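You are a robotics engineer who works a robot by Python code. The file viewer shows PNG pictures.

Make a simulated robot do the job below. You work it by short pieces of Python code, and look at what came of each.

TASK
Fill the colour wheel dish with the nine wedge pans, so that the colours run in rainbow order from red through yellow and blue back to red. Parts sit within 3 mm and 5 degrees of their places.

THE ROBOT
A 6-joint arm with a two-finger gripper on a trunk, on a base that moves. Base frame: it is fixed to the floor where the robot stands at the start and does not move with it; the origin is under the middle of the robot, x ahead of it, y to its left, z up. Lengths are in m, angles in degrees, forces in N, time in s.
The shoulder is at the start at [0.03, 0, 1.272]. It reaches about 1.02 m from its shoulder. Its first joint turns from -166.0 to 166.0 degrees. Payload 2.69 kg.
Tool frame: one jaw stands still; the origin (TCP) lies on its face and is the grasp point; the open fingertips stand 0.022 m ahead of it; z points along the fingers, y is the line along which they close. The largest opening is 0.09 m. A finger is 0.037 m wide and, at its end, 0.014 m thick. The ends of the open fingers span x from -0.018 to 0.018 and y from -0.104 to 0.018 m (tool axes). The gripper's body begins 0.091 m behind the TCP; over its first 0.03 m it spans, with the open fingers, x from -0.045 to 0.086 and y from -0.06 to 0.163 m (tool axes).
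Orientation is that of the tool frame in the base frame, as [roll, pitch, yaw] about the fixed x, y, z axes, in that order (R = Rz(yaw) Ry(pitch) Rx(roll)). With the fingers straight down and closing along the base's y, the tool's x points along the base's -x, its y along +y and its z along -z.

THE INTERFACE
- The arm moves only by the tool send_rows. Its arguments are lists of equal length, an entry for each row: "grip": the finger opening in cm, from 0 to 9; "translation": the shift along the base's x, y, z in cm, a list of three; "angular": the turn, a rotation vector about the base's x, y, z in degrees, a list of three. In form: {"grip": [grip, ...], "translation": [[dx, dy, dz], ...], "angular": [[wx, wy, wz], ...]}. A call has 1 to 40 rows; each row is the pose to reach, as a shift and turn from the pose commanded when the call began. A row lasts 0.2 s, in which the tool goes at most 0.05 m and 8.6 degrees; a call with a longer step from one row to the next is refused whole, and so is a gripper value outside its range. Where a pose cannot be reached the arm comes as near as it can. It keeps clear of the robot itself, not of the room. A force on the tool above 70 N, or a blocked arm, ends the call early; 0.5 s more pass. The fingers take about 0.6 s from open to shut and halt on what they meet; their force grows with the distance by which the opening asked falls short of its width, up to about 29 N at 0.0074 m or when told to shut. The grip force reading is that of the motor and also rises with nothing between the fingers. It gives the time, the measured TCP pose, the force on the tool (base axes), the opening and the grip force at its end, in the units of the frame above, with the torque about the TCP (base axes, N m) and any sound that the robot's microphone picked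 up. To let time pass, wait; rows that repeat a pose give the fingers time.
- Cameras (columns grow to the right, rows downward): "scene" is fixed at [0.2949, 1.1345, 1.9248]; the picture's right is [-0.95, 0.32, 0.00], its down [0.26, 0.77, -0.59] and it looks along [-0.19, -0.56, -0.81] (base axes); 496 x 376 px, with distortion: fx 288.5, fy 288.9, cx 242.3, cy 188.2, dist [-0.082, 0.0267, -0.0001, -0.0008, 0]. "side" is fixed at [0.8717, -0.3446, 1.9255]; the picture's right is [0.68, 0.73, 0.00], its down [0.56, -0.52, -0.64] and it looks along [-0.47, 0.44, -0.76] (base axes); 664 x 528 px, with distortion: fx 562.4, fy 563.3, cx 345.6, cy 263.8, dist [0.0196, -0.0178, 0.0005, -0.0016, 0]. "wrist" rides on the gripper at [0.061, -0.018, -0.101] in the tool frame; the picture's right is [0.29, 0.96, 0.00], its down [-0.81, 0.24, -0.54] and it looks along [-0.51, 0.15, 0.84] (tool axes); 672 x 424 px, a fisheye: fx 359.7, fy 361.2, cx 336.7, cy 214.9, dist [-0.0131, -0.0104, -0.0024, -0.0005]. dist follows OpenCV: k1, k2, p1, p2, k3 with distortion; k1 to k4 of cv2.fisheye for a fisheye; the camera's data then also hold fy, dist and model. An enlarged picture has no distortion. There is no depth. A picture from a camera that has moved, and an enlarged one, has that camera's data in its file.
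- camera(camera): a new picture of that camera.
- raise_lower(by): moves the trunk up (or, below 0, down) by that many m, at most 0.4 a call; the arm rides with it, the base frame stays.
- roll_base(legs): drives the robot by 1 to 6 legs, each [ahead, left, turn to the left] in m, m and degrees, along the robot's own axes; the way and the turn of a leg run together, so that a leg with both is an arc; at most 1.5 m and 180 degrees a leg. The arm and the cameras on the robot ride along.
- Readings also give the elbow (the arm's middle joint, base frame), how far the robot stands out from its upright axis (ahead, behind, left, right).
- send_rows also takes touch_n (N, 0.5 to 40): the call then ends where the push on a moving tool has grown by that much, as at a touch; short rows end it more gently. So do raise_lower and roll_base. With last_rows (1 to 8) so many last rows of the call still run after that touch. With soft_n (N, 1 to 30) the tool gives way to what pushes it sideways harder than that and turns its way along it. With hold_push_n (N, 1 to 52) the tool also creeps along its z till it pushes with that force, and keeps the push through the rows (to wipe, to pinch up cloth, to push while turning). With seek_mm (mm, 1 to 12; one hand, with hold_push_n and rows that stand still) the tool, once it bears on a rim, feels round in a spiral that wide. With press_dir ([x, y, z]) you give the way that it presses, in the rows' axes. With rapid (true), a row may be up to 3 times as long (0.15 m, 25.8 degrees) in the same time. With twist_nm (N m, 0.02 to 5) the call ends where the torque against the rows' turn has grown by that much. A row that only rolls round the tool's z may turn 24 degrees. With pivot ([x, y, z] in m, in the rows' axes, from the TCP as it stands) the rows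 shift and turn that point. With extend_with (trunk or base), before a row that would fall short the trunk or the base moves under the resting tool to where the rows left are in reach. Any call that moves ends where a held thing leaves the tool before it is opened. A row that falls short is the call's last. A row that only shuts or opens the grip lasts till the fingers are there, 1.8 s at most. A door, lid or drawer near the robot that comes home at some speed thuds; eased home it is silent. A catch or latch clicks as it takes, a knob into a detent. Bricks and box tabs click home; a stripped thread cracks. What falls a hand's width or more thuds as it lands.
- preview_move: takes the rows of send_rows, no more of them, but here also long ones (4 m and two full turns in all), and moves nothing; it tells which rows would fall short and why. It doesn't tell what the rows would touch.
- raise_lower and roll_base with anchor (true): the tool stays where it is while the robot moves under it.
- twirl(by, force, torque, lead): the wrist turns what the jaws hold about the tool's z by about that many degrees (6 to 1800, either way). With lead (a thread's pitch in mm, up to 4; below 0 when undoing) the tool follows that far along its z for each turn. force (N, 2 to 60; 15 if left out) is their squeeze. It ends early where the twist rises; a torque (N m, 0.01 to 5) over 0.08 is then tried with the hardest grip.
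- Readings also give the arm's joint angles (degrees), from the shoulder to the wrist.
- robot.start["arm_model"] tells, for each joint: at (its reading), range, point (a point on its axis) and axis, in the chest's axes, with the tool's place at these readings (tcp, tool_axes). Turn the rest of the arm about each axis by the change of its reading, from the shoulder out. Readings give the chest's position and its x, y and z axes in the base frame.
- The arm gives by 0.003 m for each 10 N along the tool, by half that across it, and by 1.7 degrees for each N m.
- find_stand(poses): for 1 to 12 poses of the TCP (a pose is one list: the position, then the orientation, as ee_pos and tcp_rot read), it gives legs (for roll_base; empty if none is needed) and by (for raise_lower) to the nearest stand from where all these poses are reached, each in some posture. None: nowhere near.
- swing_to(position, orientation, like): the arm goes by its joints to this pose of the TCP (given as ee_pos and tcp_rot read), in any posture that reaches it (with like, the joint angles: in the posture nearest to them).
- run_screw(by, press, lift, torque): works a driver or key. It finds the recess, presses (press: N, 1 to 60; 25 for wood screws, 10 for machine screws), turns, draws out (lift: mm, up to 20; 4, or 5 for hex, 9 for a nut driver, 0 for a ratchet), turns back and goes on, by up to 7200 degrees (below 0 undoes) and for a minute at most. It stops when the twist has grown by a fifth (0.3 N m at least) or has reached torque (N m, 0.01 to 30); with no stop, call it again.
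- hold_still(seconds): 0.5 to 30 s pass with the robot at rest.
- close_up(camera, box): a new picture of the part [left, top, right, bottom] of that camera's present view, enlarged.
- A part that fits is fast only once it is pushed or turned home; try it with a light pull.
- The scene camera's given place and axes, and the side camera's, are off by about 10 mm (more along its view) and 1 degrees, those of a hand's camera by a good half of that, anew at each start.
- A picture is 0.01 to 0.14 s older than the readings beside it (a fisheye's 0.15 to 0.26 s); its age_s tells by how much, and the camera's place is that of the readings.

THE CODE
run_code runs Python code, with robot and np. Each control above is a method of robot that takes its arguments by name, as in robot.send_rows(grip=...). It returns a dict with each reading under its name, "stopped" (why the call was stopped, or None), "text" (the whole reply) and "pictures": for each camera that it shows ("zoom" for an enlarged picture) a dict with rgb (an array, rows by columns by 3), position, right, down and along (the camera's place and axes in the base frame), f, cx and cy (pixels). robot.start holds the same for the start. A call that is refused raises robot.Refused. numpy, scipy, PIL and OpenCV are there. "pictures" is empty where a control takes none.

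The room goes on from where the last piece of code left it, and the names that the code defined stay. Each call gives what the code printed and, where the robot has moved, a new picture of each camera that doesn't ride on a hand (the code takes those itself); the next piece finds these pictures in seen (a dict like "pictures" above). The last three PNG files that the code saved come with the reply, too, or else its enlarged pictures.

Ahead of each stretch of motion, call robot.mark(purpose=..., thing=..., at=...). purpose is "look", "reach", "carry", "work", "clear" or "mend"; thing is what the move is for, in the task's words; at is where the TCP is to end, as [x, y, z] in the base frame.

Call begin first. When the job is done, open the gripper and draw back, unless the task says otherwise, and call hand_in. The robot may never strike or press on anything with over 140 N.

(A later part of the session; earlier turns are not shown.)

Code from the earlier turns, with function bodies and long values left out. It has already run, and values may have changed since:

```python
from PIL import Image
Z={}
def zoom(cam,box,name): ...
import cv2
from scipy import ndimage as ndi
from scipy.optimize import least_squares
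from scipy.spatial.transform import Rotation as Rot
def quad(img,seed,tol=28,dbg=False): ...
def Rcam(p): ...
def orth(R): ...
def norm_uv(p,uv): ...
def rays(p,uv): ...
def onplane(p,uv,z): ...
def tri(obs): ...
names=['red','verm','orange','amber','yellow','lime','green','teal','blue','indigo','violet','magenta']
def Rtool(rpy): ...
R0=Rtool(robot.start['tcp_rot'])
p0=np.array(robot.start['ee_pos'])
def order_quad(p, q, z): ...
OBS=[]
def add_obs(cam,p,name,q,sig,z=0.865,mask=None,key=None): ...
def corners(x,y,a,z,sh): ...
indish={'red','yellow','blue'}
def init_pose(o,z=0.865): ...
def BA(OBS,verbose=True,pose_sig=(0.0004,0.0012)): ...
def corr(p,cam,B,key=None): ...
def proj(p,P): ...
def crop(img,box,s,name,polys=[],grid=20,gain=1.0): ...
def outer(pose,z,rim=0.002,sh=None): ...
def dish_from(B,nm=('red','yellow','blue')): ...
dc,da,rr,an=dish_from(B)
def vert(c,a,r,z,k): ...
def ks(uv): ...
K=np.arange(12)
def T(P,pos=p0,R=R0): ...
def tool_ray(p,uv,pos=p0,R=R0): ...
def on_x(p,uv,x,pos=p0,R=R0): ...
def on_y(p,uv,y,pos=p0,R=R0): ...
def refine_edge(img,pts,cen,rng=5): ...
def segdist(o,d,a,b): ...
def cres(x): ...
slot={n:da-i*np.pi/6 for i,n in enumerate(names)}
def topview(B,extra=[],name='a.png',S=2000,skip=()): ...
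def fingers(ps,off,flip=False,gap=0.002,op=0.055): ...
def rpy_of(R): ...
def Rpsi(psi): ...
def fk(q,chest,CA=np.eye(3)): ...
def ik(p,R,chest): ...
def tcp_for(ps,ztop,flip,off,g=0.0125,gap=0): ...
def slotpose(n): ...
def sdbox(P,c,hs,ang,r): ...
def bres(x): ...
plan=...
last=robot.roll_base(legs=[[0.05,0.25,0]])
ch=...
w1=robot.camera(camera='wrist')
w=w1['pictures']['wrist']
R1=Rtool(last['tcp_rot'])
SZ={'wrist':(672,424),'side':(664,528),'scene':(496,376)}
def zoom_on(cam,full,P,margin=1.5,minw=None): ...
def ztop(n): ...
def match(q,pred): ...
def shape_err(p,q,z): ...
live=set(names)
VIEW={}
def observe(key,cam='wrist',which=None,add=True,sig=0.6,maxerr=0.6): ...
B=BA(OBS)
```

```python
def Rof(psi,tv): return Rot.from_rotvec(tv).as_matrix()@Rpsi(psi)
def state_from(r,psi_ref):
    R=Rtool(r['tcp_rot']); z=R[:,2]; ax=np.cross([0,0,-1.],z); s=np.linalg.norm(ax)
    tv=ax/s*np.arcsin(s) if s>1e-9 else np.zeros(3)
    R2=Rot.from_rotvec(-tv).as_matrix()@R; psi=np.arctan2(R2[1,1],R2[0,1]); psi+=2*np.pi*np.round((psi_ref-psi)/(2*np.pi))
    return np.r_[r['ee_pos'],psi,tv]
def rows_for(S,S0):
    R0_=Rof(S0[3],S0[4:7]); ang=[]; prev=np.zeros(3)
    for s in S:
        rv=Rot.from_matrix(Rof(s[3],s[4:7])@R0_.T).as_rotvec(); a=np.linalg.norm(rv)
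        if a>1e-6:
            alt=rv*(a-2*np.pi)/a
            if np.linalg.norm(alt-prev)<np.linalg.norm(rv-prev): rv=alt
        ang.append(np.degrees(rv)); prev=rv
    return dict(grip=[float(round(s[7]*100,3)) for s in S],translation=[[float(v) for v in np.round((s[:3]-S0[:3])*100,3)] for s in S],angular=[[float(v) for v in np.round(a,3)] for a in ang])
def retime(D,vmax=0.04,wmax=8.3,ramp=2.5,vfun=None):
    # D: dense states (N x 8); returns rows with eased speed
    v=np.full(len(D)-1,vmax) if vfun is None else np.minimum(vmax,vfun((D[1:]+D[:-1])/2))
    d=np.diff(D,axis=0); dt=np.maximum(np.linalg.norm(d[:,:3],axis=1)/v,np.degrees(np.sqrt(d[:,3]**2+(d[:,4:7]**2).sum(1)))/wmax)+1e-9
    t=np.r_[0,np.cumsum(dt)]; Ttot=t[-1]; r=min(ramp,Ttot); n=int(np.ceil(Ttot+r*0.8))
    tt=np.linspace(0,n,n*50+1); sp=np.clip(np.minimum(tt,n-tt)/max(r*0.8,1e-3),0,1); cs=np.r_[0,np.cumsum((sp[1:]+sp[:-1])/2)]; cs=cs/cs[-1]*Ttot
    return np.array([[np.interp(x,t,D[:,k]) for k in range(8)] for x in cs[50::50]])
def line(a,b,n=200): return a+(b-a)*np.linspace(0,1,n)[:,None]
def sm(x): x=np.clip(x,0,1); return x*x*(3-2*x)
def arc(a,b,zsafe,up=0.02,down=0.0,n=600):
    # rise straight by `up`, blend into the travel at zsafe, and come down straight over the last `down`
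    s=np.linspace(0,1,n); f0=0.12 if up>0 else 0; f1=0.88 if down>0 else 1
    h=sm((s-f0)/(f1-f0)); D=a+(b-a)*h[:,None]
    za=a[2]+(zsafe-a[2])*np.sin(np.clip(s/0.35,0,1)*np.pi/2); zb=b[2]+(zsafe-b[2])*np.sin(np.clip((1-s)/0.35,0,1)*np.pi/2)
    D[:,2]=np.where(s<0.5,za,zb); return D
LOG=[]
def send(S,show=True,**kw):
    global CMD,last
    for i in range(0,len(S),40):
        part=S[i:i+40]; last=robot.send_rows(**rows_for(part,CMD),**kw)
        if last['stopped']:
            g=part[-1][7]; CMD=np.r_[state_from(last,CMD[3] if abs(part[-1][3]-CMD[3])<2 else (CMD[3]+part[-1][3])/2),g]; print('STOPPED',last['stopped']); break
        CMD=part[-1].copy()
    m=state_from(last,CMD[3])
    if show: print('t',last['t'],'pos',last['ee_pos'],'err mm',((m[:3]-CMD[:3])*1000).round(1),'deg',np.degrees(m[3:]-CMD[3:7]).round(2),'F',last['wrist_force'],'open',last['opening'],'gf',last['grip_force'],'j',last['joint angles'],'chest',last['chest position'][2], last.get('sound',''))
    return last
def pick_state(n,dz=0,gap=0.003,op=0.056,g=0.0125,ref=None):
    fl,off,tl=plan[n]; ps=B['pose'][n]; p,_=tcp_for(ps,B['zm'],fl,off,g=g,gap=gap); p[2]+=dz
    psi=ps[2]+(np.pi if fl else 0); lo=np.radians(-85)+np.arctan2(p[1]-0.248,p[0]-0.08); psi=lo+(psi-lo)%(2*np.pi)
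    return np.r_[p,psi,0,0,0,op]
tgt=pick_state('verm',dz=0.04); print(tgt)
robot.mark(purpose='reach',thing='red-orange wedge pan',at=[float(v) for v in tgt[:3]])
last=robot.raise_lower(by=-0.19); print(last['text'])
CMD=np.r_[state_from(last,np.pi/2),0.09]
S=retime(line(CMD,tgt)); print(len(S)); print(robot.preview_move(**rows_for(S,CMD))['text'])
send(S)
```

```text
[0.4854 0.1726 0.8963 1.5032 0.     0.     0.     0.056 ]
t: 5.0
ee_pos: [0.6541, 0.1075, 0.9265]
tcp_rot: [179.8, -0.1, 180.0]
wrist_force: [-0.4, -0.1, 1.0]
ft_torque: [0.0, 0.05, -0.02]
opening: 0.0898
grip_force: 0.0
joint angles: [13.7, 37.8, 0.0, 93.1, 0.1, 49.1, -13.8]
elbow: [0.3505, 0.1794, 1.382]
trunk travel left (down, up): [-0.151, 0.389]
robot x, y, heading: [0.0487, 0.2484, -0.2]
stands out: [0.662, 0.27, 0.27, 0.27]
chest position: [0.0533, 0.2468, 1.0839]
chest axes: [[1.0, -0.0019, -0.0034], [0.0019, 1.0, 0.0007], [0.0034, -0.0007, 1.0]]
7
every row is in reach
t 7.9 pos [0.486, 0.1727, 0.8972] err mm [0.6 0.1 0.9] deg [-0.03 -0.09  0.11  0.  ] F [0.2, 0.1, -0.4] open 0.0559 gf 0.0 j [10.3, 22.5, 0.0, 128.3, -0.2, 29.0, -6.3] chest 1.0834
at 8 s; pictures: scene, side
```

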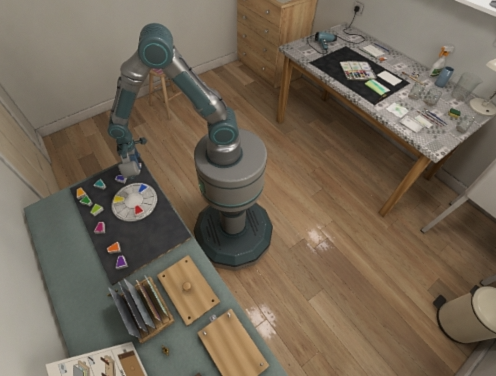

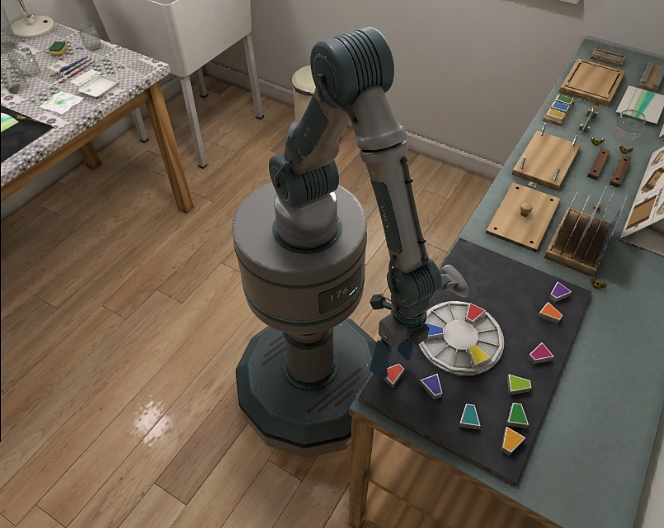

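```python
observe('w2'); B=BA(OBS); print(B['keys'])
MOUNT=[]
def mount_sample(w):
    R1=Rtool(last['tcp_rot']); m=R1.T@(w['position']-np.array(last['ee_pos'])); MOUNT.append((m,R1.T@orth(Rcam(w)))); return m
print(mount_sample(VIEW['w2']))
Image.fromarray(VIEW['w2']['rgb']).save('a.png')
pn,Rn=np.array(last['ee_pos']),Rtool(last['tcp_rot'])
def grip_overlay(cam,out,s=1.5,gain=1.6,op=0.056,ext=[]):
    pn,Rn=np.array(last['ee_pos']),Rtool(last['tcp_rot'])
    full=corr(robot.camera(camera=cam)['pictures'][cam],cam,B)
    z=zoom_on(cam,full,T([[-.03,.02,.06],[.03,-.08,.06],[.03,.02,-.03],[-.03,-.08,-.03]],pn,Rn),margin=1.1); q=corr(z,cam,B)
    pol=[(proj(q,T([[-.018,0,.022],[.018,0,.022],[.018,.014,.022],[-.018,.014,.022]],pn,Rn)),(255,0,0)),(proj(q,T([[-.018,0,.022],[.018,0,.022],[.018,0,-.022],[-.018,0,-.022]],pn,Rn)),(0,255,0))]+[(proj(q,P),(255,255,0)) for P in ext]
    h,w=q['rgb'].shape[:2]; crop(q['rgb'],(0,0,w,h),s,out,pol,gain=gain,grid=50); return z
Z['s_g2']=grip_overlay('side','b.png'); Z['c_g2']=grip_overlay('scene','c.png',2)
```

```text
w2 blue d mm [ 2.2 -0.5] da -0.04 scale 1.0137 err 0.05
  w2 magenta d mm [4.3 1. ] da -0.1 scale 1.0187 err 0.1
  w2 orange d mm [3.7 1.7] da 0.1 scale 0.994 err 0.18
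  w2 red d mm [2.5 0.6] da -0.06 scale 1.0159 err 0.06
  w2 verm d mm [ 1.8 -1.5] da -0.05 scale 1.0074 err 0.03
rms 0.37507621816417847
side [-2.8 -2.4  9.2] [ 0.06 -0.2  -0.63] sd [3.4 3.4 3.5] [0.08 0.09 0.1 ]
scene [-7.6 -3.4 24.8] [-0.93  0.44 -0.4 ] sd [3.6 3.7 4. ] [0.1  0.1  0.11]
wrist [ 0.9 -0.3 -1.4] [ 0.59 -0.02  0.27] sd [3.  3.1 3.1] [0.06 0.08 0.1 ]
z [0.8481 0.8562] [0.0033 0.0033] shape [0.0403 0.0143 0.0359]
amber [0.7537 0.208 ] 103.3 [2.9 2.9]
blue [0.4791 0.2842] -136.6 [2.9 3. ]
green [0.7269 0.265 ] -50.8 [2.9 2.9]
indigo [0.5699 0.1845] 159.5 [2.9 2.9]
lime [0.6896 0.3242] -136.1 [2.9 2.9]
magenta [0.6746 0.4173] 74.4 [2.9 3. ]
orange [0.629  0.5306] -173.9 [2.9 3. ]
red [0.5099 0.3875] 103.4 [2.9 3. ]
teal [0.6634 0.1911] -51.4 [2.9 2.9]
verm [0.4909 0.1454] -93.9 [3. 3.]
violet [0.6045 0.5952] 88.2 [2.9 3. ]
yellow [0.5841 0.3092] -16.6 [2.9 2.9]
{'w0': array([ 0.0001,  0.0002,  0.0002, -0.0007, -0.0001, -0.0003]), 'w1': array([-0.0004,  0.0001, -0.0003,  0.0002, -0.0003,  0.0009]), 'w2': array([ 0.0003, -0.0003,  0.    ,  0.0009,  0.0003, -0.0004])}
[ 0.0623 -0.0188 -0.101 ]
at 8 s; pictures: a.png, b.png, c.png
```

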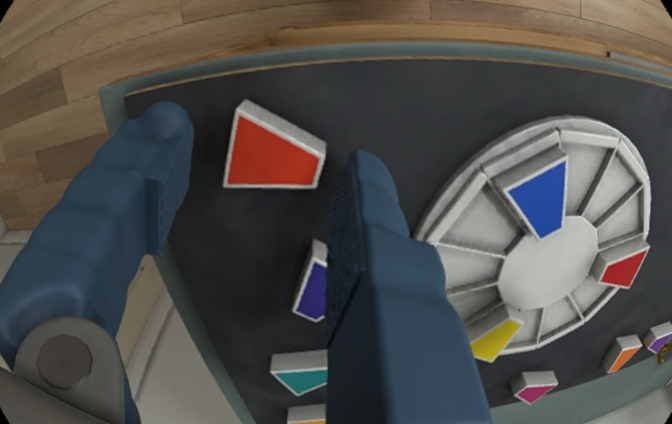

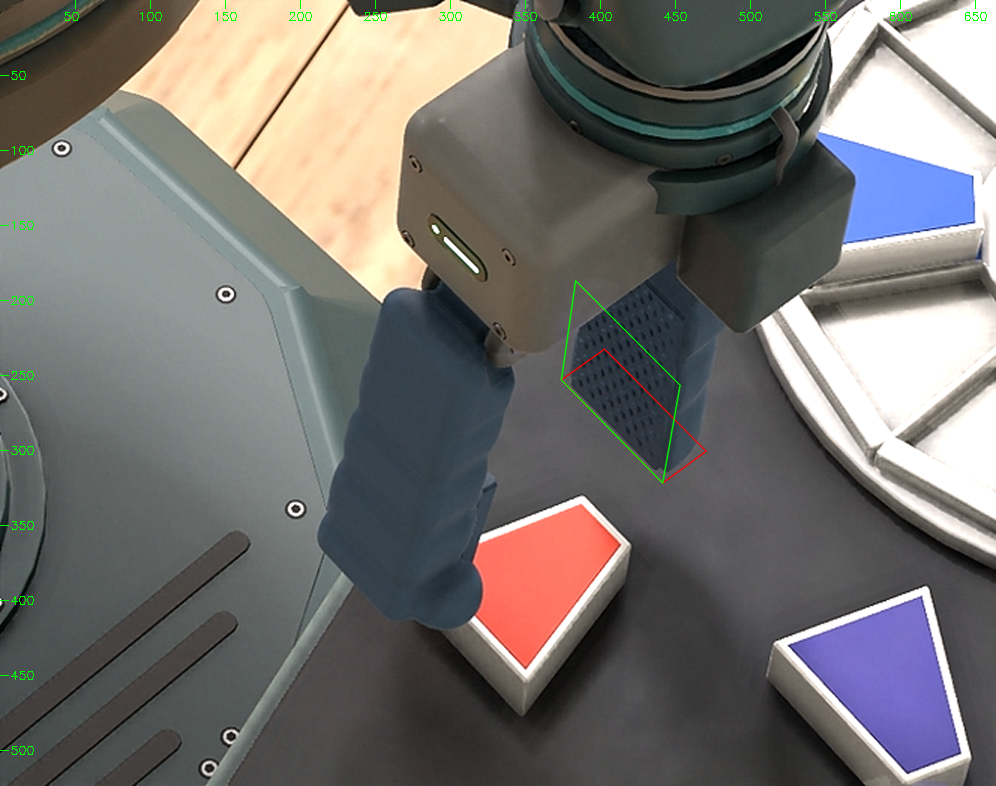

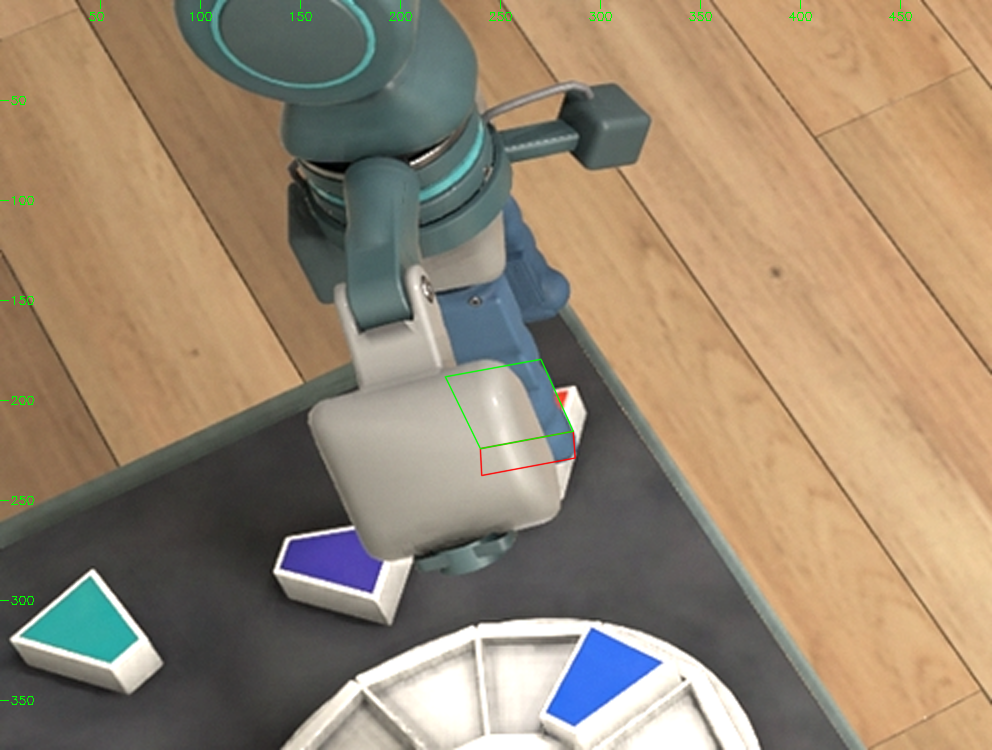

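```python
q=zoom('wrist',[315,140,415,240],'w_tip'); crop(q['rgb'],(0,0,672,672),1.3,'a.png',gain=2.5,grid=50)
q=zoom('side',[385,335,425,368],'s_tip'); crop(q['rgb'],(0,0,664,524),1.5,'b.png',gain=2.8,grid=50)
```

```text
w_tip 6.53 times; it has an f, cx and cy of its own (672, 672, 3) 2350.2 143.7 504.3
s_tip 15.51 times; it has an f, cx and cy of its own (524, 664, 3) 8720.2 -589.4 -1095.1
at 8 s; pictures: a.png, s_tip.png, b.png
```

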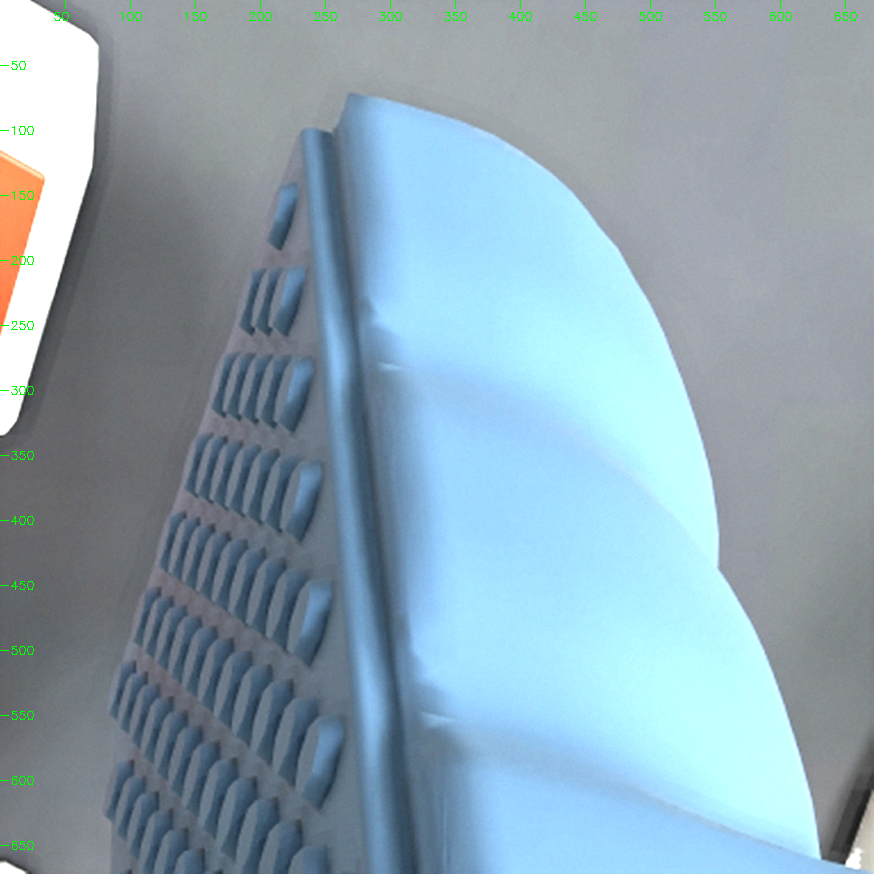

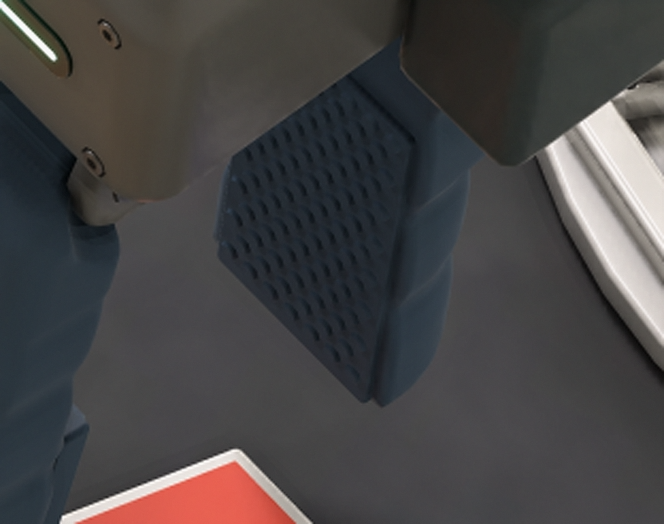

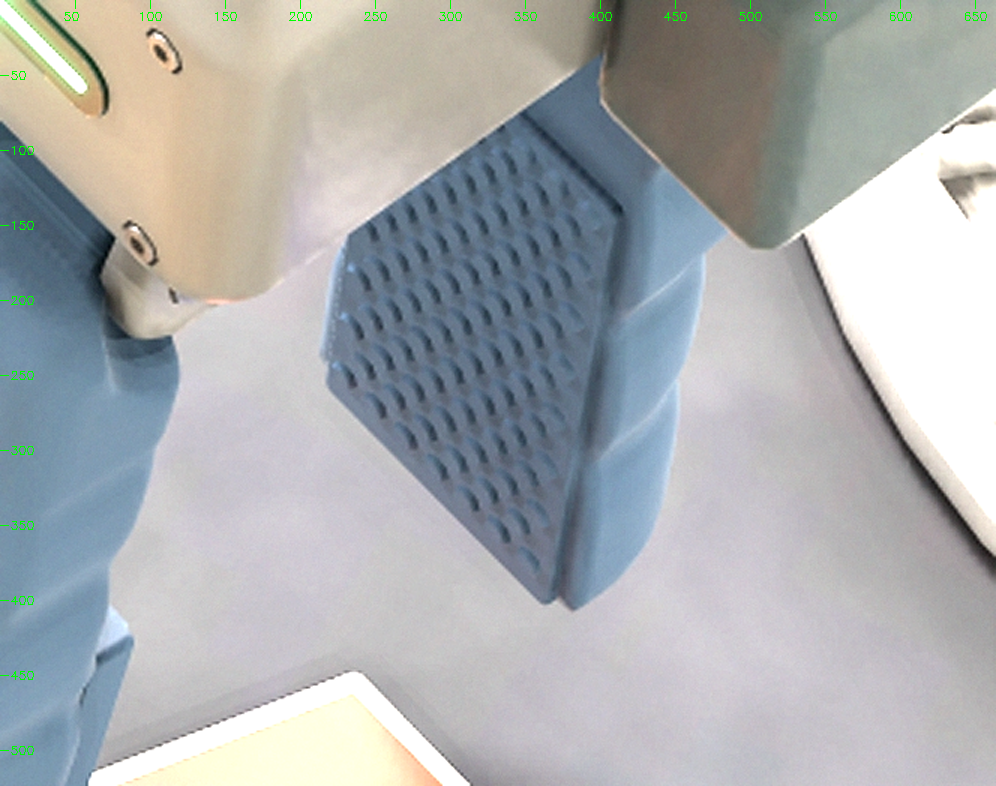

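```python
wt=corr(Z['w_tip'],'wrist',B,'w2'); st=corr(Z['s_tip'],'side',B); wf=corr(Z['w_f'],'wrist',B,'w0')
def TR(p,uv,old=False):
    o,d=tool_ray(p,uv,p0 if old else pn,R0 if old else Rn); return o,d[0]
print('tip +x',tri([TR(wt,(233,99)),TR(st,(217,256))]))
# -x tip corner: wrist ray along the far edge's start
o,d=TR(wt,(80,625)); print('tip -x',tri([(o,d),TR(st,(364,403))]))
ow,_=TR(wt,(0,0)); dw=tool_ray(wf,(228,612),p0,R0)[1][0]
print('base -x',tri([(ow,dw),TR(st,(413,142))]))
print('side on y=0',on_y(st,[(217,256),(364,403),(413,142)],0,pn,Rn))
print(ow)
```

```text
tip +x (array([0.0162, 0.0017, 0.0239]), [np.float64(3.709506171490931e-05), np.float64(3.709506171490506e-05)])
tip -x (array([-0.0164,  0.0006,  0.0176]), [np.float64(0.0015071038081816708), np.float64(0.0015071038081815923)])
base -x (array([-0.0136,  0.0026, -0.0418]), [np.float64(0.00021630052109471528), np.float64(0.00021630052109470905)])
side on y=0 [[ 0.0146  0.      0.0202]
 [-0.0154  0.      0.0196]
 [-0.0159  0.     -0.0475]]
[ 0.0638 -0.0181 -0.1018]
at 8 s; pictures: none, as the robot has not moved
```

```python
NOM=np.array([0.0614,-0.018,-0.1008]); RM=orth(MOUNT[0][1]+R1.T@orth(Rcam(VIEW['w1']))+R0.T@orth(Rcam(robot.start['pictures']['wrist'])))
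WPRI=[RM@B['cams']['wrist'][:3]-np.array([0.0003,0.0018,0.0028]),np.array([0.001,0.001,0.0013])]
from scipy.sparse import lil_matrix
def BA(OBS,verbose=True,pose_sig=(0.0004,0.001),prev=None):
    nm=sorted({o['name'] for o in OBS}); keys=sorted({o['key'] for o in OBS if o['cam']=='wrist'})
    cams=['side','scene','wrist']; prev=prev or B
    x0=np.r_[np.concatenate([prev['cams'][c] for c in cams]),prev['zm'],prev['zd'],prev['sh'],np.concatenate([prev['pose'][n] for n in nm]),np.concatenate([prev['keys'].get(k,np.zeros(6)) for k in keys])]
    k0=23+3*len(nm); N=len(OBS)
    ci=np.array([cams.index(o['cam']) for o in OBS]); ki=np.array([keys.index(o['key']) if o['cam']=='wrist' else len(keys) for o in OBS]); ni=np.array([nm.index(o['name']) for o in OBS])
    ind=np.array([o['name'] in indish or o['name'].endswith('_d') for o in OBS]); RR=np.array([o['R'] for o in OBS]); PP=np.array([o['pos'] for o in OBS]); NN=np.array([o['n'] for o in OBS]); SG=np.array([o['sig'] for o in OBS])
    def res(x):
        c=x[:18].reshape(3,6)[ci]+np.r_[x[k0:],np.zeros(6)].reshape(-1,6)[ki]
        R=RR@Rot.from_rotvec(c[:,3:]).as_matrix(); pos=PP+np.einsum('nij,nj->ni',RR,c[:,:3])
        ps=x[23:k0].reshape(-1,3)[ni]; L,wi,wo=x[20:23]; loc=np.array([[-L/2,-wi/2],[L/2,-wo/2],[L/2,wo/2],[-L/2,wi/2]])
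        cs,sn=np.cos(ps[:,2:]),np.sin(ps[:,2:])
        P=np.stack([ps[:,:1]+cs*loc[:,0]-sn*loc[:,1],ps[:,1:2]+sn*loc[:,0]+cs*loc[:,1],np.repeat(np.where(ind,x[19],x[18])[:,None],4,1)],-1)
        C=np.einsum('nki,nij->nkj',P-pos[:,None],R)
        return np.r_[((C[...,:2]/C[...,2:]-NN)/SG[:,None,None]).ravel(),x[:6]/np.r_[.007,.007,.012,[0.011]*3],x[6:12]/np.r_[.007,.007,.015,[0.011]*3],(RM@x[12:15]-WPRI[0])/WPRI[1],x[15:18]/0.008,(x[k0:].reshape(-1,6)/np.r_[[pose_sig[0]]*3,[pose_sig[1]]*3]).ravel()]
    s=least_squares(res,x0,loss='soft_l1',f_scale=2,x_scale=0.01)
    x=s.x; sd=np.sqrt(np.diag(np.linalg.inv(s.jac.T@s.jac)))
    pose=dict(prev['pose']); pose.update({n:x[23+3*i:26+3*i] for i,n in enumerate(nm)})
    out=dict(cams={c:x[6*i:6*i+6] for i,c in enumerate(cams)},zm=x[18],zd=x[19],sh=x[20:23],pose=pose,keys={k:x[k0+6*i:k0+6*i+6] for i,k in enumerate(keys)})
    if verbose:
        print('rms',round(np.sqrt(np.mean(s.fun**2)),2),'mount corr mm',(RM@x[12:15]*1000).round(1),'sd',(sd[12:15]*1000).round(1),np.degrees(x[15:18]).round(2),'z',x[18:20].round(4),'shape',x[20:23].round(5))
        print(' dish',dish_from(out)[0],np.degrees(dish_from(out)[1]).round(2),dish_from(out)[2].mean().round(5),'last key',keys[-1],(out['keys'][keys[-1]]*1000).round(1))
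    return out
def refit():
    global B,dc,da,slot,RAD
    B=BA(OBS); dc,da,rr,_=dish_from(B); RAD=rr.mean(); slot={n:da-i*np.pi/6 for i,n in enumerate(names)}
def slotpose(n): return np.r_[dc+RAD*np.array([np.cos(slot[n]),np.sin(slot[n])]),slot[n]]
refit()
HL=B['sh'][0]/2+0.0018
def cam_state(w):
    R=orth(Rcam(w))@RM.T; p=np.array(w['position'])-R@NOM
    return state_from({'ee_pos':p,'tcp_rot':rpy_of(R)},CMD[3])
BIAS=cam_state(VIEW['w2'])-CMD[:7]; print('bias',BIAS, B['pose']['verm'])
# check the white rim's width on the close view
fc=corr(VIEW['w2'],'wrist',B,'w2'); zq=corr(zoom_on('wrist',fc,corners(*B['pose']['verm'],B['zm'],B['sh'])),'wrist',B,'w2')
crop(zq['rgb'],(0,0,672,672),1.5,'a.png',[(proj(zq,outer(B['pose']['verm'],B['zm']-0.0003,0.0018)),(255,0,0)),(proj(zq,outer(B['pose']['verm'],B['zm']-0.018,0.0018)),(0,255,255))],grid=0)
```

```text
rms 0.37 mount corr mm [ 1.  -1.2 -3.8] sd [1.  1.1 1.2] [ 0.6  -0.02  0.27] z [0.8509 0.8591] shape [0.0403 0.0143 0.0359]
 dish [0.5245 0.3252] 103.4 0.06226 last key w2 [ 0.3 -0.2  0.1  0.7  0.3 -0.3]
bias [-0.0002 -0.0005  0.0012 -0.0006  0.0004  0.0002  0.    ] [ 0.491   0.1437 -1.6387]
at 8 s; pictures: a.png
```

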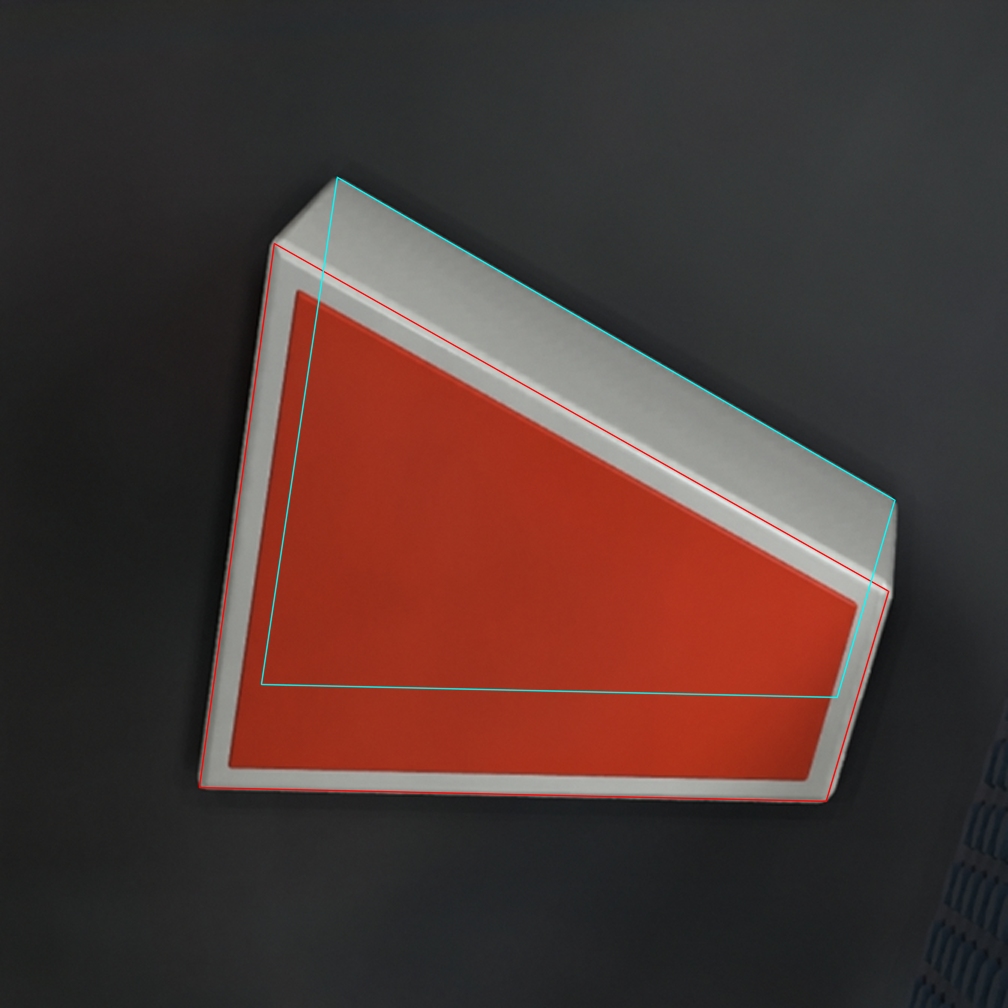

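```python
RIM=0.002; HL=B['sh'][0]/2+RIM
CMD[:7]=cam_state(VIEW['w2'])
def grasp(n,g=0.0125,gap=0.003,op=None,close=0.040):
    a=pick_state(n,gap=gap,op=op or CMD[7],g=g); a[3]+=2*np.pi*np.round((CMD[3]-a[3])/(2*np.pi))
    robot.mark(purpose='reach',thing=LABEL[n],at=[float(v) for v in a[:3]])
    s=np.linspace(0,1,200); D=CMD+(a-CMD)*sm(s/0.45)[:,None]; D[:,2]=CMD[2]+(a[2]-CMD[2])*s
    r=send(retime(D,vmax=0.008,ramp=1),touch_n=5)
    if r['stopped']: return False
    b=pick_state(n,gap=0.0003,g=g); b[3]=a[3]
    S=np.array([a+(b-a)*f for f in (0.5,1,1,1)]); S[:,7]=[0.048,close,close,close]
    send(S); return True
LABEL={'verm':'red-orange wedge pan','orange':'orange wedge pan','amber':'yellow-orange wedge pan','lime':'yellow-green wedge pan','green':'green wedge pan','teal':'blue-green wedge pan','indigo':'blue-violet wedge pan','violet':'violet wedge pan','magenta':'red-violet wedge pan'}
grasp('verm')
w=robot.camera(camera='wrist')['pictures']['wrist']; print(cam_state(w)-CMD[:7],mount_sample(w))
q=zoom('wrist',[130,70,420,280],'w_h1'); crop(q['rgb'],(0,0,672,672),1.3,'a.png',gain=1.5,grid=50)
q=zoom('side',[365,340,425,395],'s_h1'); crop(q['rgb'],(0,0,664,524),1.3,'b.png',gain=1.8,grid=50)
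```

```text
t 9.8 pos [0.4844, 0.1705, 0.859] err mm [-0.4  1.2 -1.4] deg [-0.01 -0.09  0.11  0.  ] F [0.5, -1.0, 0.5] open 0.0559 gf 0.1 j [10.7, 27.6, 0.0, 128.7, -0.2, 23.5, -6.6] chest 1.0833 
t 10.7 pos [0.4829, 0.1672, 0.8584] err mm [-1.7  0.6 -2. ] deg [-0.01 -0.09  0.21  0.  ] F [-0.2, -0.7, -0.8] open 0.0439 gf 14.6 j [11.1, 27.6, 0.0, 128.8, -0.1, 23.5, -7.1] chest 1.0834 
[-0.0004  0.0004 -0.0008 -0.0008  0.0007  0.0026  0.    ] [ 0.0603 -0.0183 -0.1019]
w_h1 1.96 times; it has an f, cx and cy of its own (672, 672, 3) 706.2 494.9 435.5
s_h1 9.55 times; it has an f, cx and cy of its own (524, 664, 3) 5368.3 -139.8 -725.6
at 11 s; pictures: scene, side, a.png, s_h1.png, b.png
```

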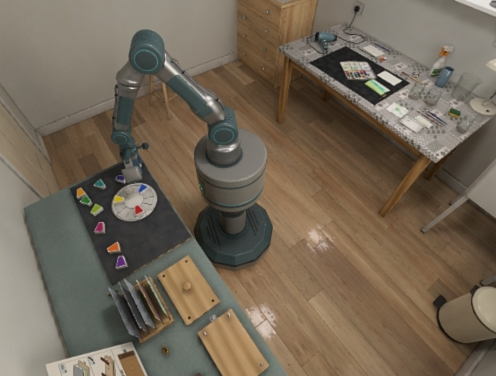

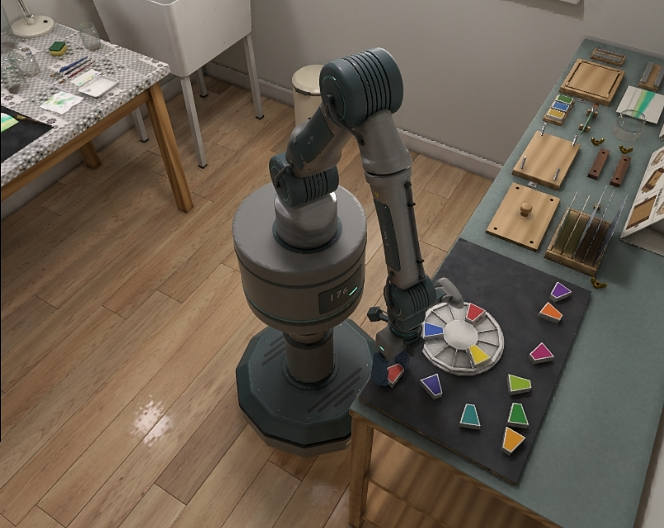

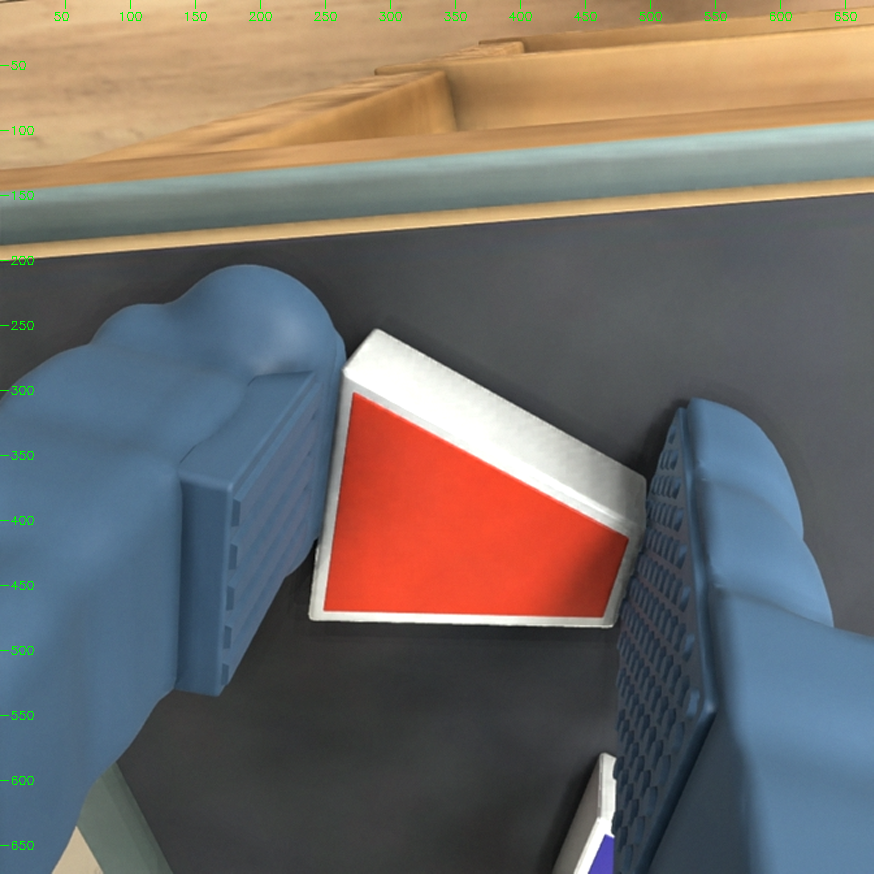

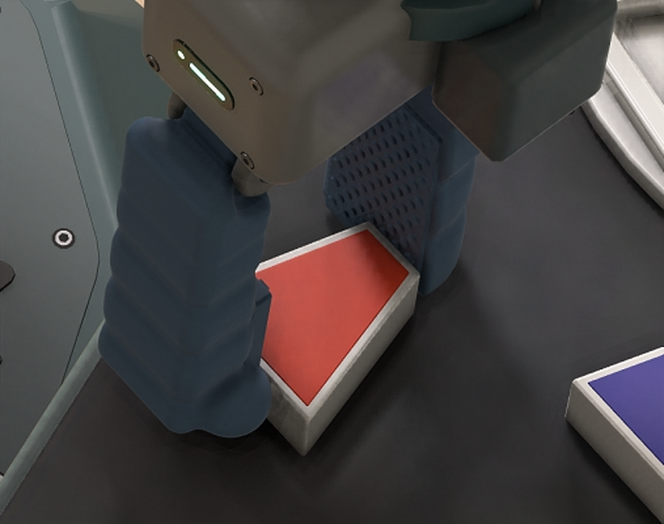

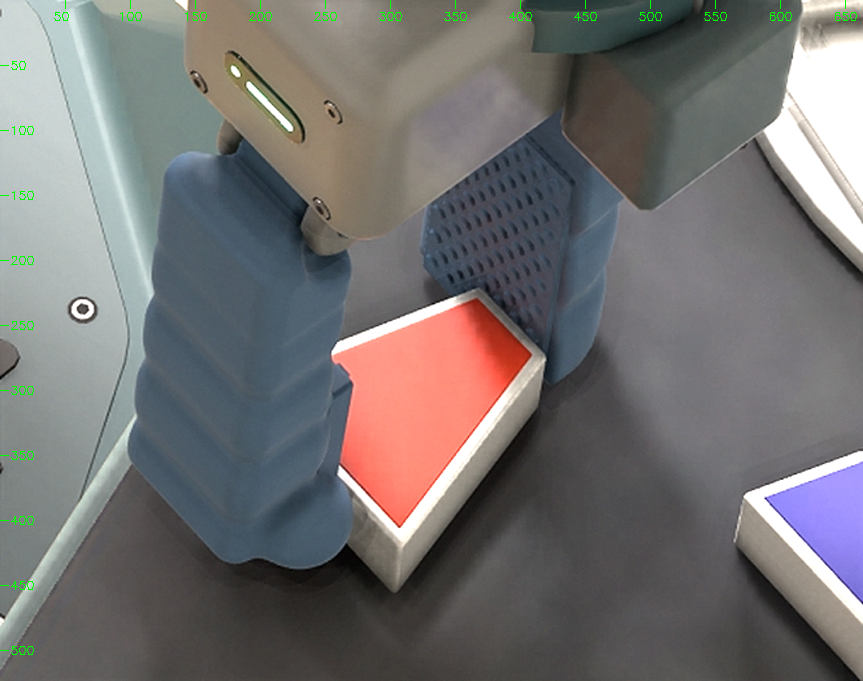

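```python
def pan_local(): 
    L,wi,wo=B['sh']; return np.array([[-L/2,-wi/2,0],[L/2,-wo/2,0],[L/2,wo/2,0],[-L/2,wi/2,0]])
def nominal_inhand(n,g=0.0125):
    fl,off,tl=plan[n]; p,R=tcp_for(np.zeros(3),0,fl,off,g=g); return -R.T@p,R.T   # pan origin & axes in the tool frame
def inhand(n,guess=None,show=None):
    full=robot.camera(camera='wrist')['pictures']['wrist']; Rt=orth(Rcam(full))@RM.T; pt=np.array(full['position'])-Rt@NOM
    t,Rp=guess or nominal_inhand(n); fc=corr(full,'wrist',B)
    P=(pan_local()@Rp.T+t)@Rt.T+pt; zp=zoom_on('wrist',fc,P,margin=1.6); zc=corr(zp,'wrist',B); pred=proj(zc,P)
    q=match(quad(zp['rgb'],pred.mean(0)),pred)
    def model(x): return x[:3],Rot.from_rotvec(x[3:]).as_matrix()@Rp
    def r(x):
        tt,RR=model(x); return np.r_[(proj(zc,(pan_local()@RR.T+tt)@Rt.T+pt)-q).ravel()/0.5,x[3:5]/np.radians(1.0)]
    s=least_squares(r,np.r_[t,0,0,0],x_scale=0.01); tt,RR=model(s.x)
    print(' in hand',n,'t mm',(tt*1000).round(2),'nominal',(t*1000).round(1),'rot',np.degrees(s.x[3:]).round(2),'res',np.abs(s.fun).max().round(1))
    if show: crop(zp['rgb'],(0,0,672,672),1,show,[(q,(0,255,0))],grid=0)
    return tt,RR
H=inhand('verm',show='a.png')
observe('w3',which=['blue','red','yellow'],add=False)
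```

```text
in hand verm t mm [-14.01 -25.45  18.13] nominal [ -8.  -22.2   9.5] rot [-4.65 -9.98 -0.68] res 40.4
  w3 blue d mm [0.1 0.3] da -0.06 scale 1.0054 err 0.02
at 11 s; pictures: a.png
```

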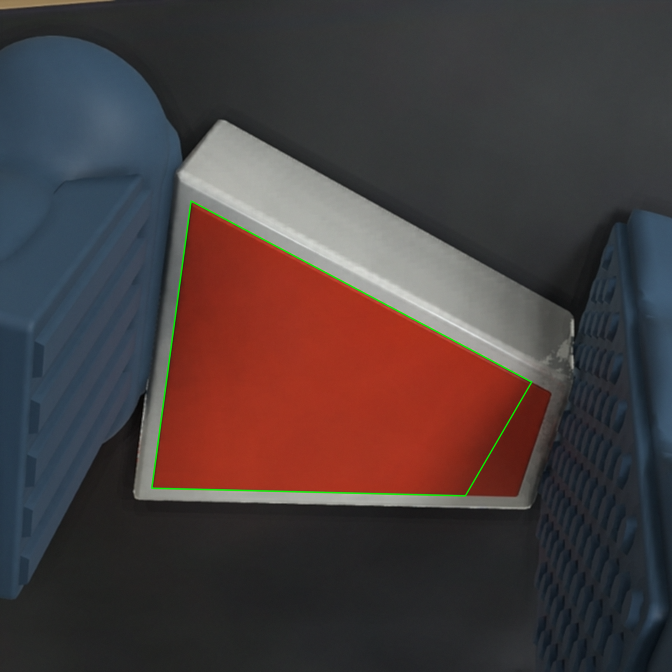

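```python
def quad(img,seed,tol=0.5):
    im=img.astype(np.float32); bl=cv2.GaussianBlur(im,(5,5),0)+3
    cn=bl/bl.sum(-1,keepdims=True); x,y=int(round(seed[0])),int(round(seed[1]))
    c=np.median(cn[y-3:y+4,x-3:x+4].reshape(-1,3),0); sat=np.linalg.norm(c-1/3)
    if sat<0.06: return None
    m=np.linalg.norm(cn-c,axis=-1)<tol*sat
    m=ndi.binary_opening(m,iterations=2)
    l,n=ndi.label(m)
    if l[y,x]==0: return None
    m=ndi.binary_fill_holes(l==l[y,x]).astype(np.uint8)
    cnt=max(cv2.findContours(m,cv2.RETR_EXTERNAL,cv2.CHAIN_APPROX_NONE)[0],key=len); hull=cv2.convexHull(cnt)
    for e in np.arange(0.5,30,0.25):
        ap=cv2.approxPolyDP(hull,e,True)
        if len(ap)<=4: break
    if len(ap)!=4: return None
    q=ap[:,0,:].astype(float); ch=im[...,int(np.argmin(c))]
    for W in (6,3.5):
        lines=[]; cen=q.mean(0)
        for i in range(4):
            a,b=q[i],q[(i+1)%4]; L=np.linalg.norm(b-a); t=(b-a)/L; nrm=np.array([t[1],-t[0]])
            if nrm@((a+b)/2-cen)<0: nrm=-nrm
            W2=min(W,max(3.5,0.03*np.linalg.norm(q[0]-q[2]))); s=np.arange(-W2,W2+.01,0.25); pts=[]
            for u in np.linspace(0.15,0.85,max(8,min(80,int(L*0.7)))):
                p=a+(b-a)*u; P=p[None]+s[:,None]*nrm[None]
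                v=ndi.map_coordinates(ch,[P[:,1],P[:,0]],order=3,prefilter=False,mode='nearest')
                g=np.gradient(v); j=np.argmax(g[1:-1])+1; den=g[j-1]-2*g[j]+g[j+1]
                off=0.5*(g[j-1]-g[j+1])/den if abs(den)>1e-6 else 0
                pts.append(p+(s[j]+np.clip(off,-1,1)*0.25)*nrm)
            vx,vy,x0,y0=cv2.fitLine(np.array(pts,np.float32),cv2.DIST_HUBER,0.3,0.01,0.01).ravel()
            lines.append(np.cross([x0,y0,1],[x0+vx,y0+vy,1]))
        q=np.array([(lambda p:p[:2]/p[2])(np.cross(lines[i-1],lines[i])) for i in range(4)])
    return q
H=inhand('verm',show='a.png')
observe('w3',which=['blue','red','yellow'],add=False)
```

```text
in hand verm t mm [ -7.83 -22.69   8.04] nominal [ -8.  -22.2   9.5] rot [-0.35 -0.25  0.06] res 0.4
  w3 blue d mm [0.1 0.3] da -0.06 scale 1.0054 err 0.03
at 11 s; pictures: a.png
```

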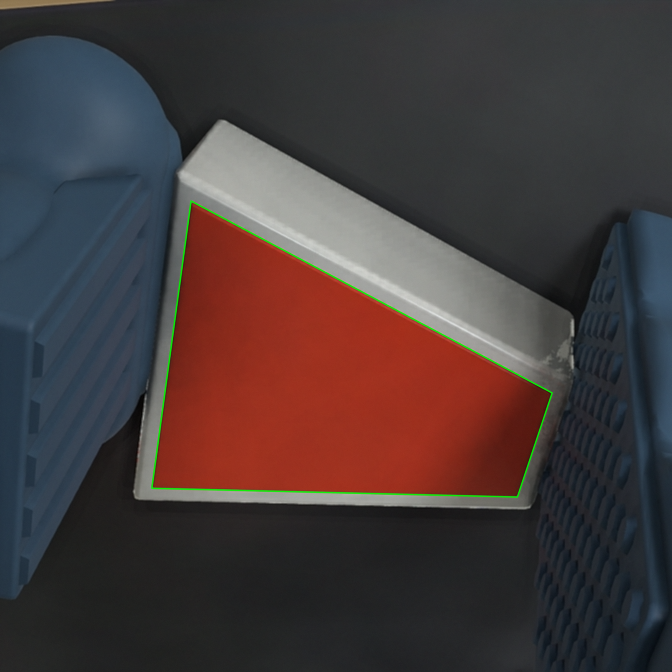

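```python
def place_state(n,H,dz,tilt=0.0,grip=0.040,dr=0.0,psi_ref=None,full=False):
    # pan pose: level seat raised by dz, then tipped about its outer bottom edge by tilt (inner end up)
    tt,RR=H; x,y,a=slotpose(n); u=np.array([np.cos(a),np.sin(a),0]); v=np.array([-u[1],u[0],0])
    P=np.array([x,y,B['zd']+dz])+u*dr; E=P+u*HL-[0,0,0.018]; Rt=Rot.from_rotvec(v*np.radians(tilt)).as_matrix(); P=E+Rt@(P-E)
    if not full:
        yaw=np.arctan2(RR[1,0],RR[0,0]); RR=Rot.from_euler('z',yaw).as_matrix()@np.diag([1,-1,-1.])
    R=Rt@np.c_[u,v,[0,0,1.]]@RR.T; p=P-R@tt
    ref=np.radians(90)+np.arctan2(p[1]-0.248,p[0]-0.08) if psi_ref is None else psi_ref
    return np.r_[state_from({'ee_pos':p,'tcp_rot':rpy_of(R)},ref),grip]
def vslow(z0,z1,v0=0.012,v1=0.045):
    return lambda D: v0+(v1-v0)*np.clip((D[:,2]-z0)/(z1-z0),0,1)
def carry(n,H,dz=0.021,tilt=0.0,zsafe=None,check=True,**kw):
    b=place_state(n,H,dz,tilt,grip=CMD[7]); zs=zsafe or max(b[2]+0.018,0.905)
    robot.mark(purpose='carry',thing=LABEL[n],at=[float(v) for v in place_state(n,H,0,tilt)[:3]])
    S=retime(arc(CMD,b,zs,up=0.02,down=0.01),vfun=vslow(0.86,0.90)); print('rows',len(S),'psi',np.degrees([CMD[3],b[3]]).round(1))
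    if check:
        t=robot.preview_move(**rows_for(S[:40],CMD))['text']
        if 'every row' not in t: print(t); return None
    return send(S)
b=place_state('verm',H,0.021); print(b,np.degrees(b[3]))
carry('verm',H)
w=robot.camera(camera='wrist')['pictures']['wrist']; print(cam_state(w)-CMD[:7],mount_sample(w)); 
live.discard('verm'); observe('w4'); refit(); H=inhand('verm',H)
Image.fromarray(w['rgb']).save('a.png')
```

```text
[0.5433 0.3609 0.8881 4.4236 0.     0.     0.     0.04  ] 253.45256632734618
rows 24 psi [ 86.1 253.5]
t 16.4 pos [0.5442, 0.3623, 0.8861] err mm [ 0.9  1.4 -2. ] deg [-0.15  0.13 -0.25  0.  ] F [0.1, 0.1, 0.3] open 0.0439 gf 14.5 j [-14.0, 29.6, 0.0, 117.2, 0.1, 32.9, -149.6] chest 1.0832 
[-0.0009  0.0008 -0.0015 -0.0024  0.0005 -0.0027  0.    ] [ 0.06   -0.0171 -0.1012]
  w4 blue d mm [0. 2.] da -0.03 scale 1.0062 err 0.03
  w4 yellow d mm [0.2 2. ] da -0.1 scale 1.0007 err 0.07
rms 0.38 mount corr mm [ 1.1 -0.1 -3.8] sd [0.4 0.8 1.1] [ 0.63 -0.04  0.28] z [0.8508 0.859 ] shape [0.0403 0.0143 0.036 ]
 dish [0.5245 0.3263] 103.37 0.06225 last key w4 [ 0.1 -0.   0.1  0.5 -0.4 -0.4]
 in hand verm t mm [ -7.8  -21.66   8.02] nominal [ -7.8 -22.7   8. ] rot [-0.05  0.04  0.02] res 0.1
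at 16 s; pictures: scene, side, a.png
```

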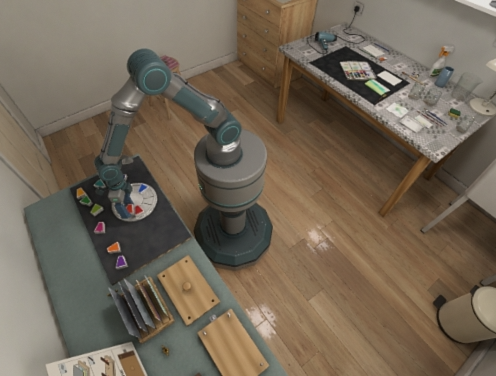

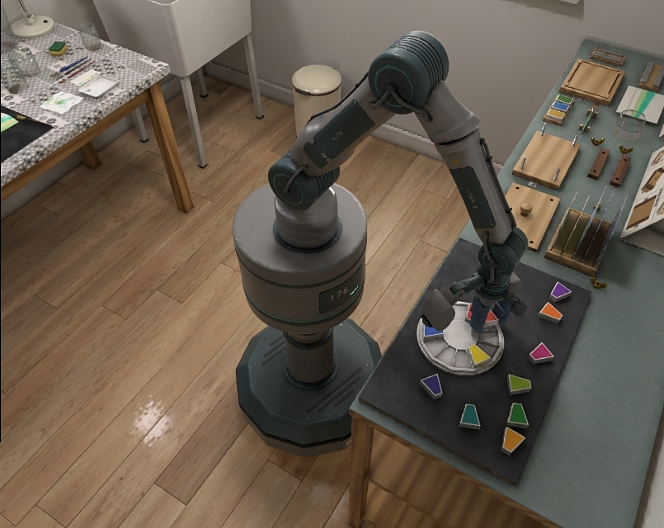

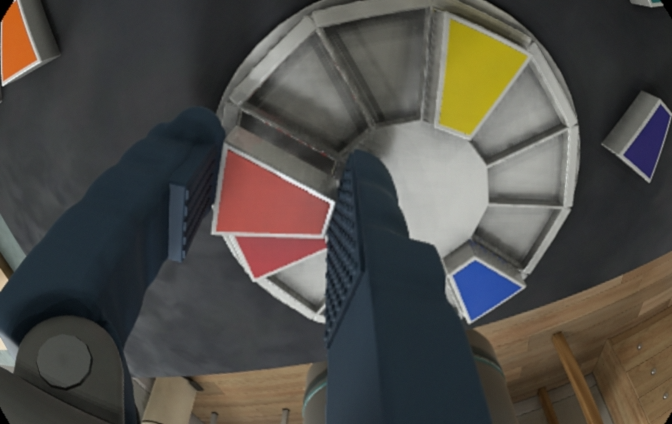

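```python
def true_state(key):
    w=VIEW[key]; c=B['keys'].get(key,np.zeros(6)); R=orth(Rcam(w)); pos=np.array(w['position'])+R@c[:3]; R=R@Rot.from_rotvec(c[3:]).as_matrix()
    return cam_state({'position':pos,'right':R[:,0],'down':R[:,1],'along':R[:,2]})
def pan_world(st,H):
    R=Rof(st[3],st[4:7]); return st[:3]+R@H[0],R@H[1]
def pan_box(P,R,z):
    return outer(np.zeros(3),z,RIM)@R.T+P
def slot_overlay(n,key,H,cams=('wrist','side'),outs=('a.png','b.png')):
    st=true_state(key); P,R=pan_world(st,H); sp=slotpose(n); k=RAD/0.0631
    u=np.array([np.cos(sp[2]),np.sin(sp[2])]); v=np.array([-u[1],u[0]]); d=P[:2]-sp[:2]
    print(' pan vs seat: radial, lateral, up mm',round(d@u*1000,2),round(d@v*1000,2),round((P[2]-B['zd'])*1000,2),'yaw',round((np.degrees(np.arctan2(R[1,0],R[0,0])-sp[2])+180)%360-180,2))
    for cam,out in zip(cams,outs):
        fc=corr(robot.camera(camera=cam)['pictures'][cam],cam,B,key if cam=='wrist' else None)
        z=corr(zoom_on(cam,fc,np.r_[outer(sp,B['zd']-0.012),outer(sp,B['zd']+0.02)],margin=1.9,minw=70),cam,B,key if cam=='wrist' else None)
        zw=B['zd']-0.0124
        pol=[(proj(z,vert(dc,da,0.0394*k,zw,K)),(255,0,0)),(proj(z,vert(dc,da,0.0868*k,zw,K)),(255,0,0)),(proj(z,pan_box(P,R,0)),(0,255,0)),(proj(z,pan_box(P,R,-0.018)),(0,255,255)),(proj(z,outer(sp,zw,RIM)),(255,255,0))]
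        h,w=z['rgb'].shape[:2]; crop(z['rgb'],(0,0,w,h),1.4,out,pol,grid=0,gain=1.2)
slot_overlay('verm','w4',H)
```

```text
pan vs seat: radial, lateral, up mm -1.6 0.68 19.52 yaw -0.13
at 16 s; pictures: a.png, b.png
```

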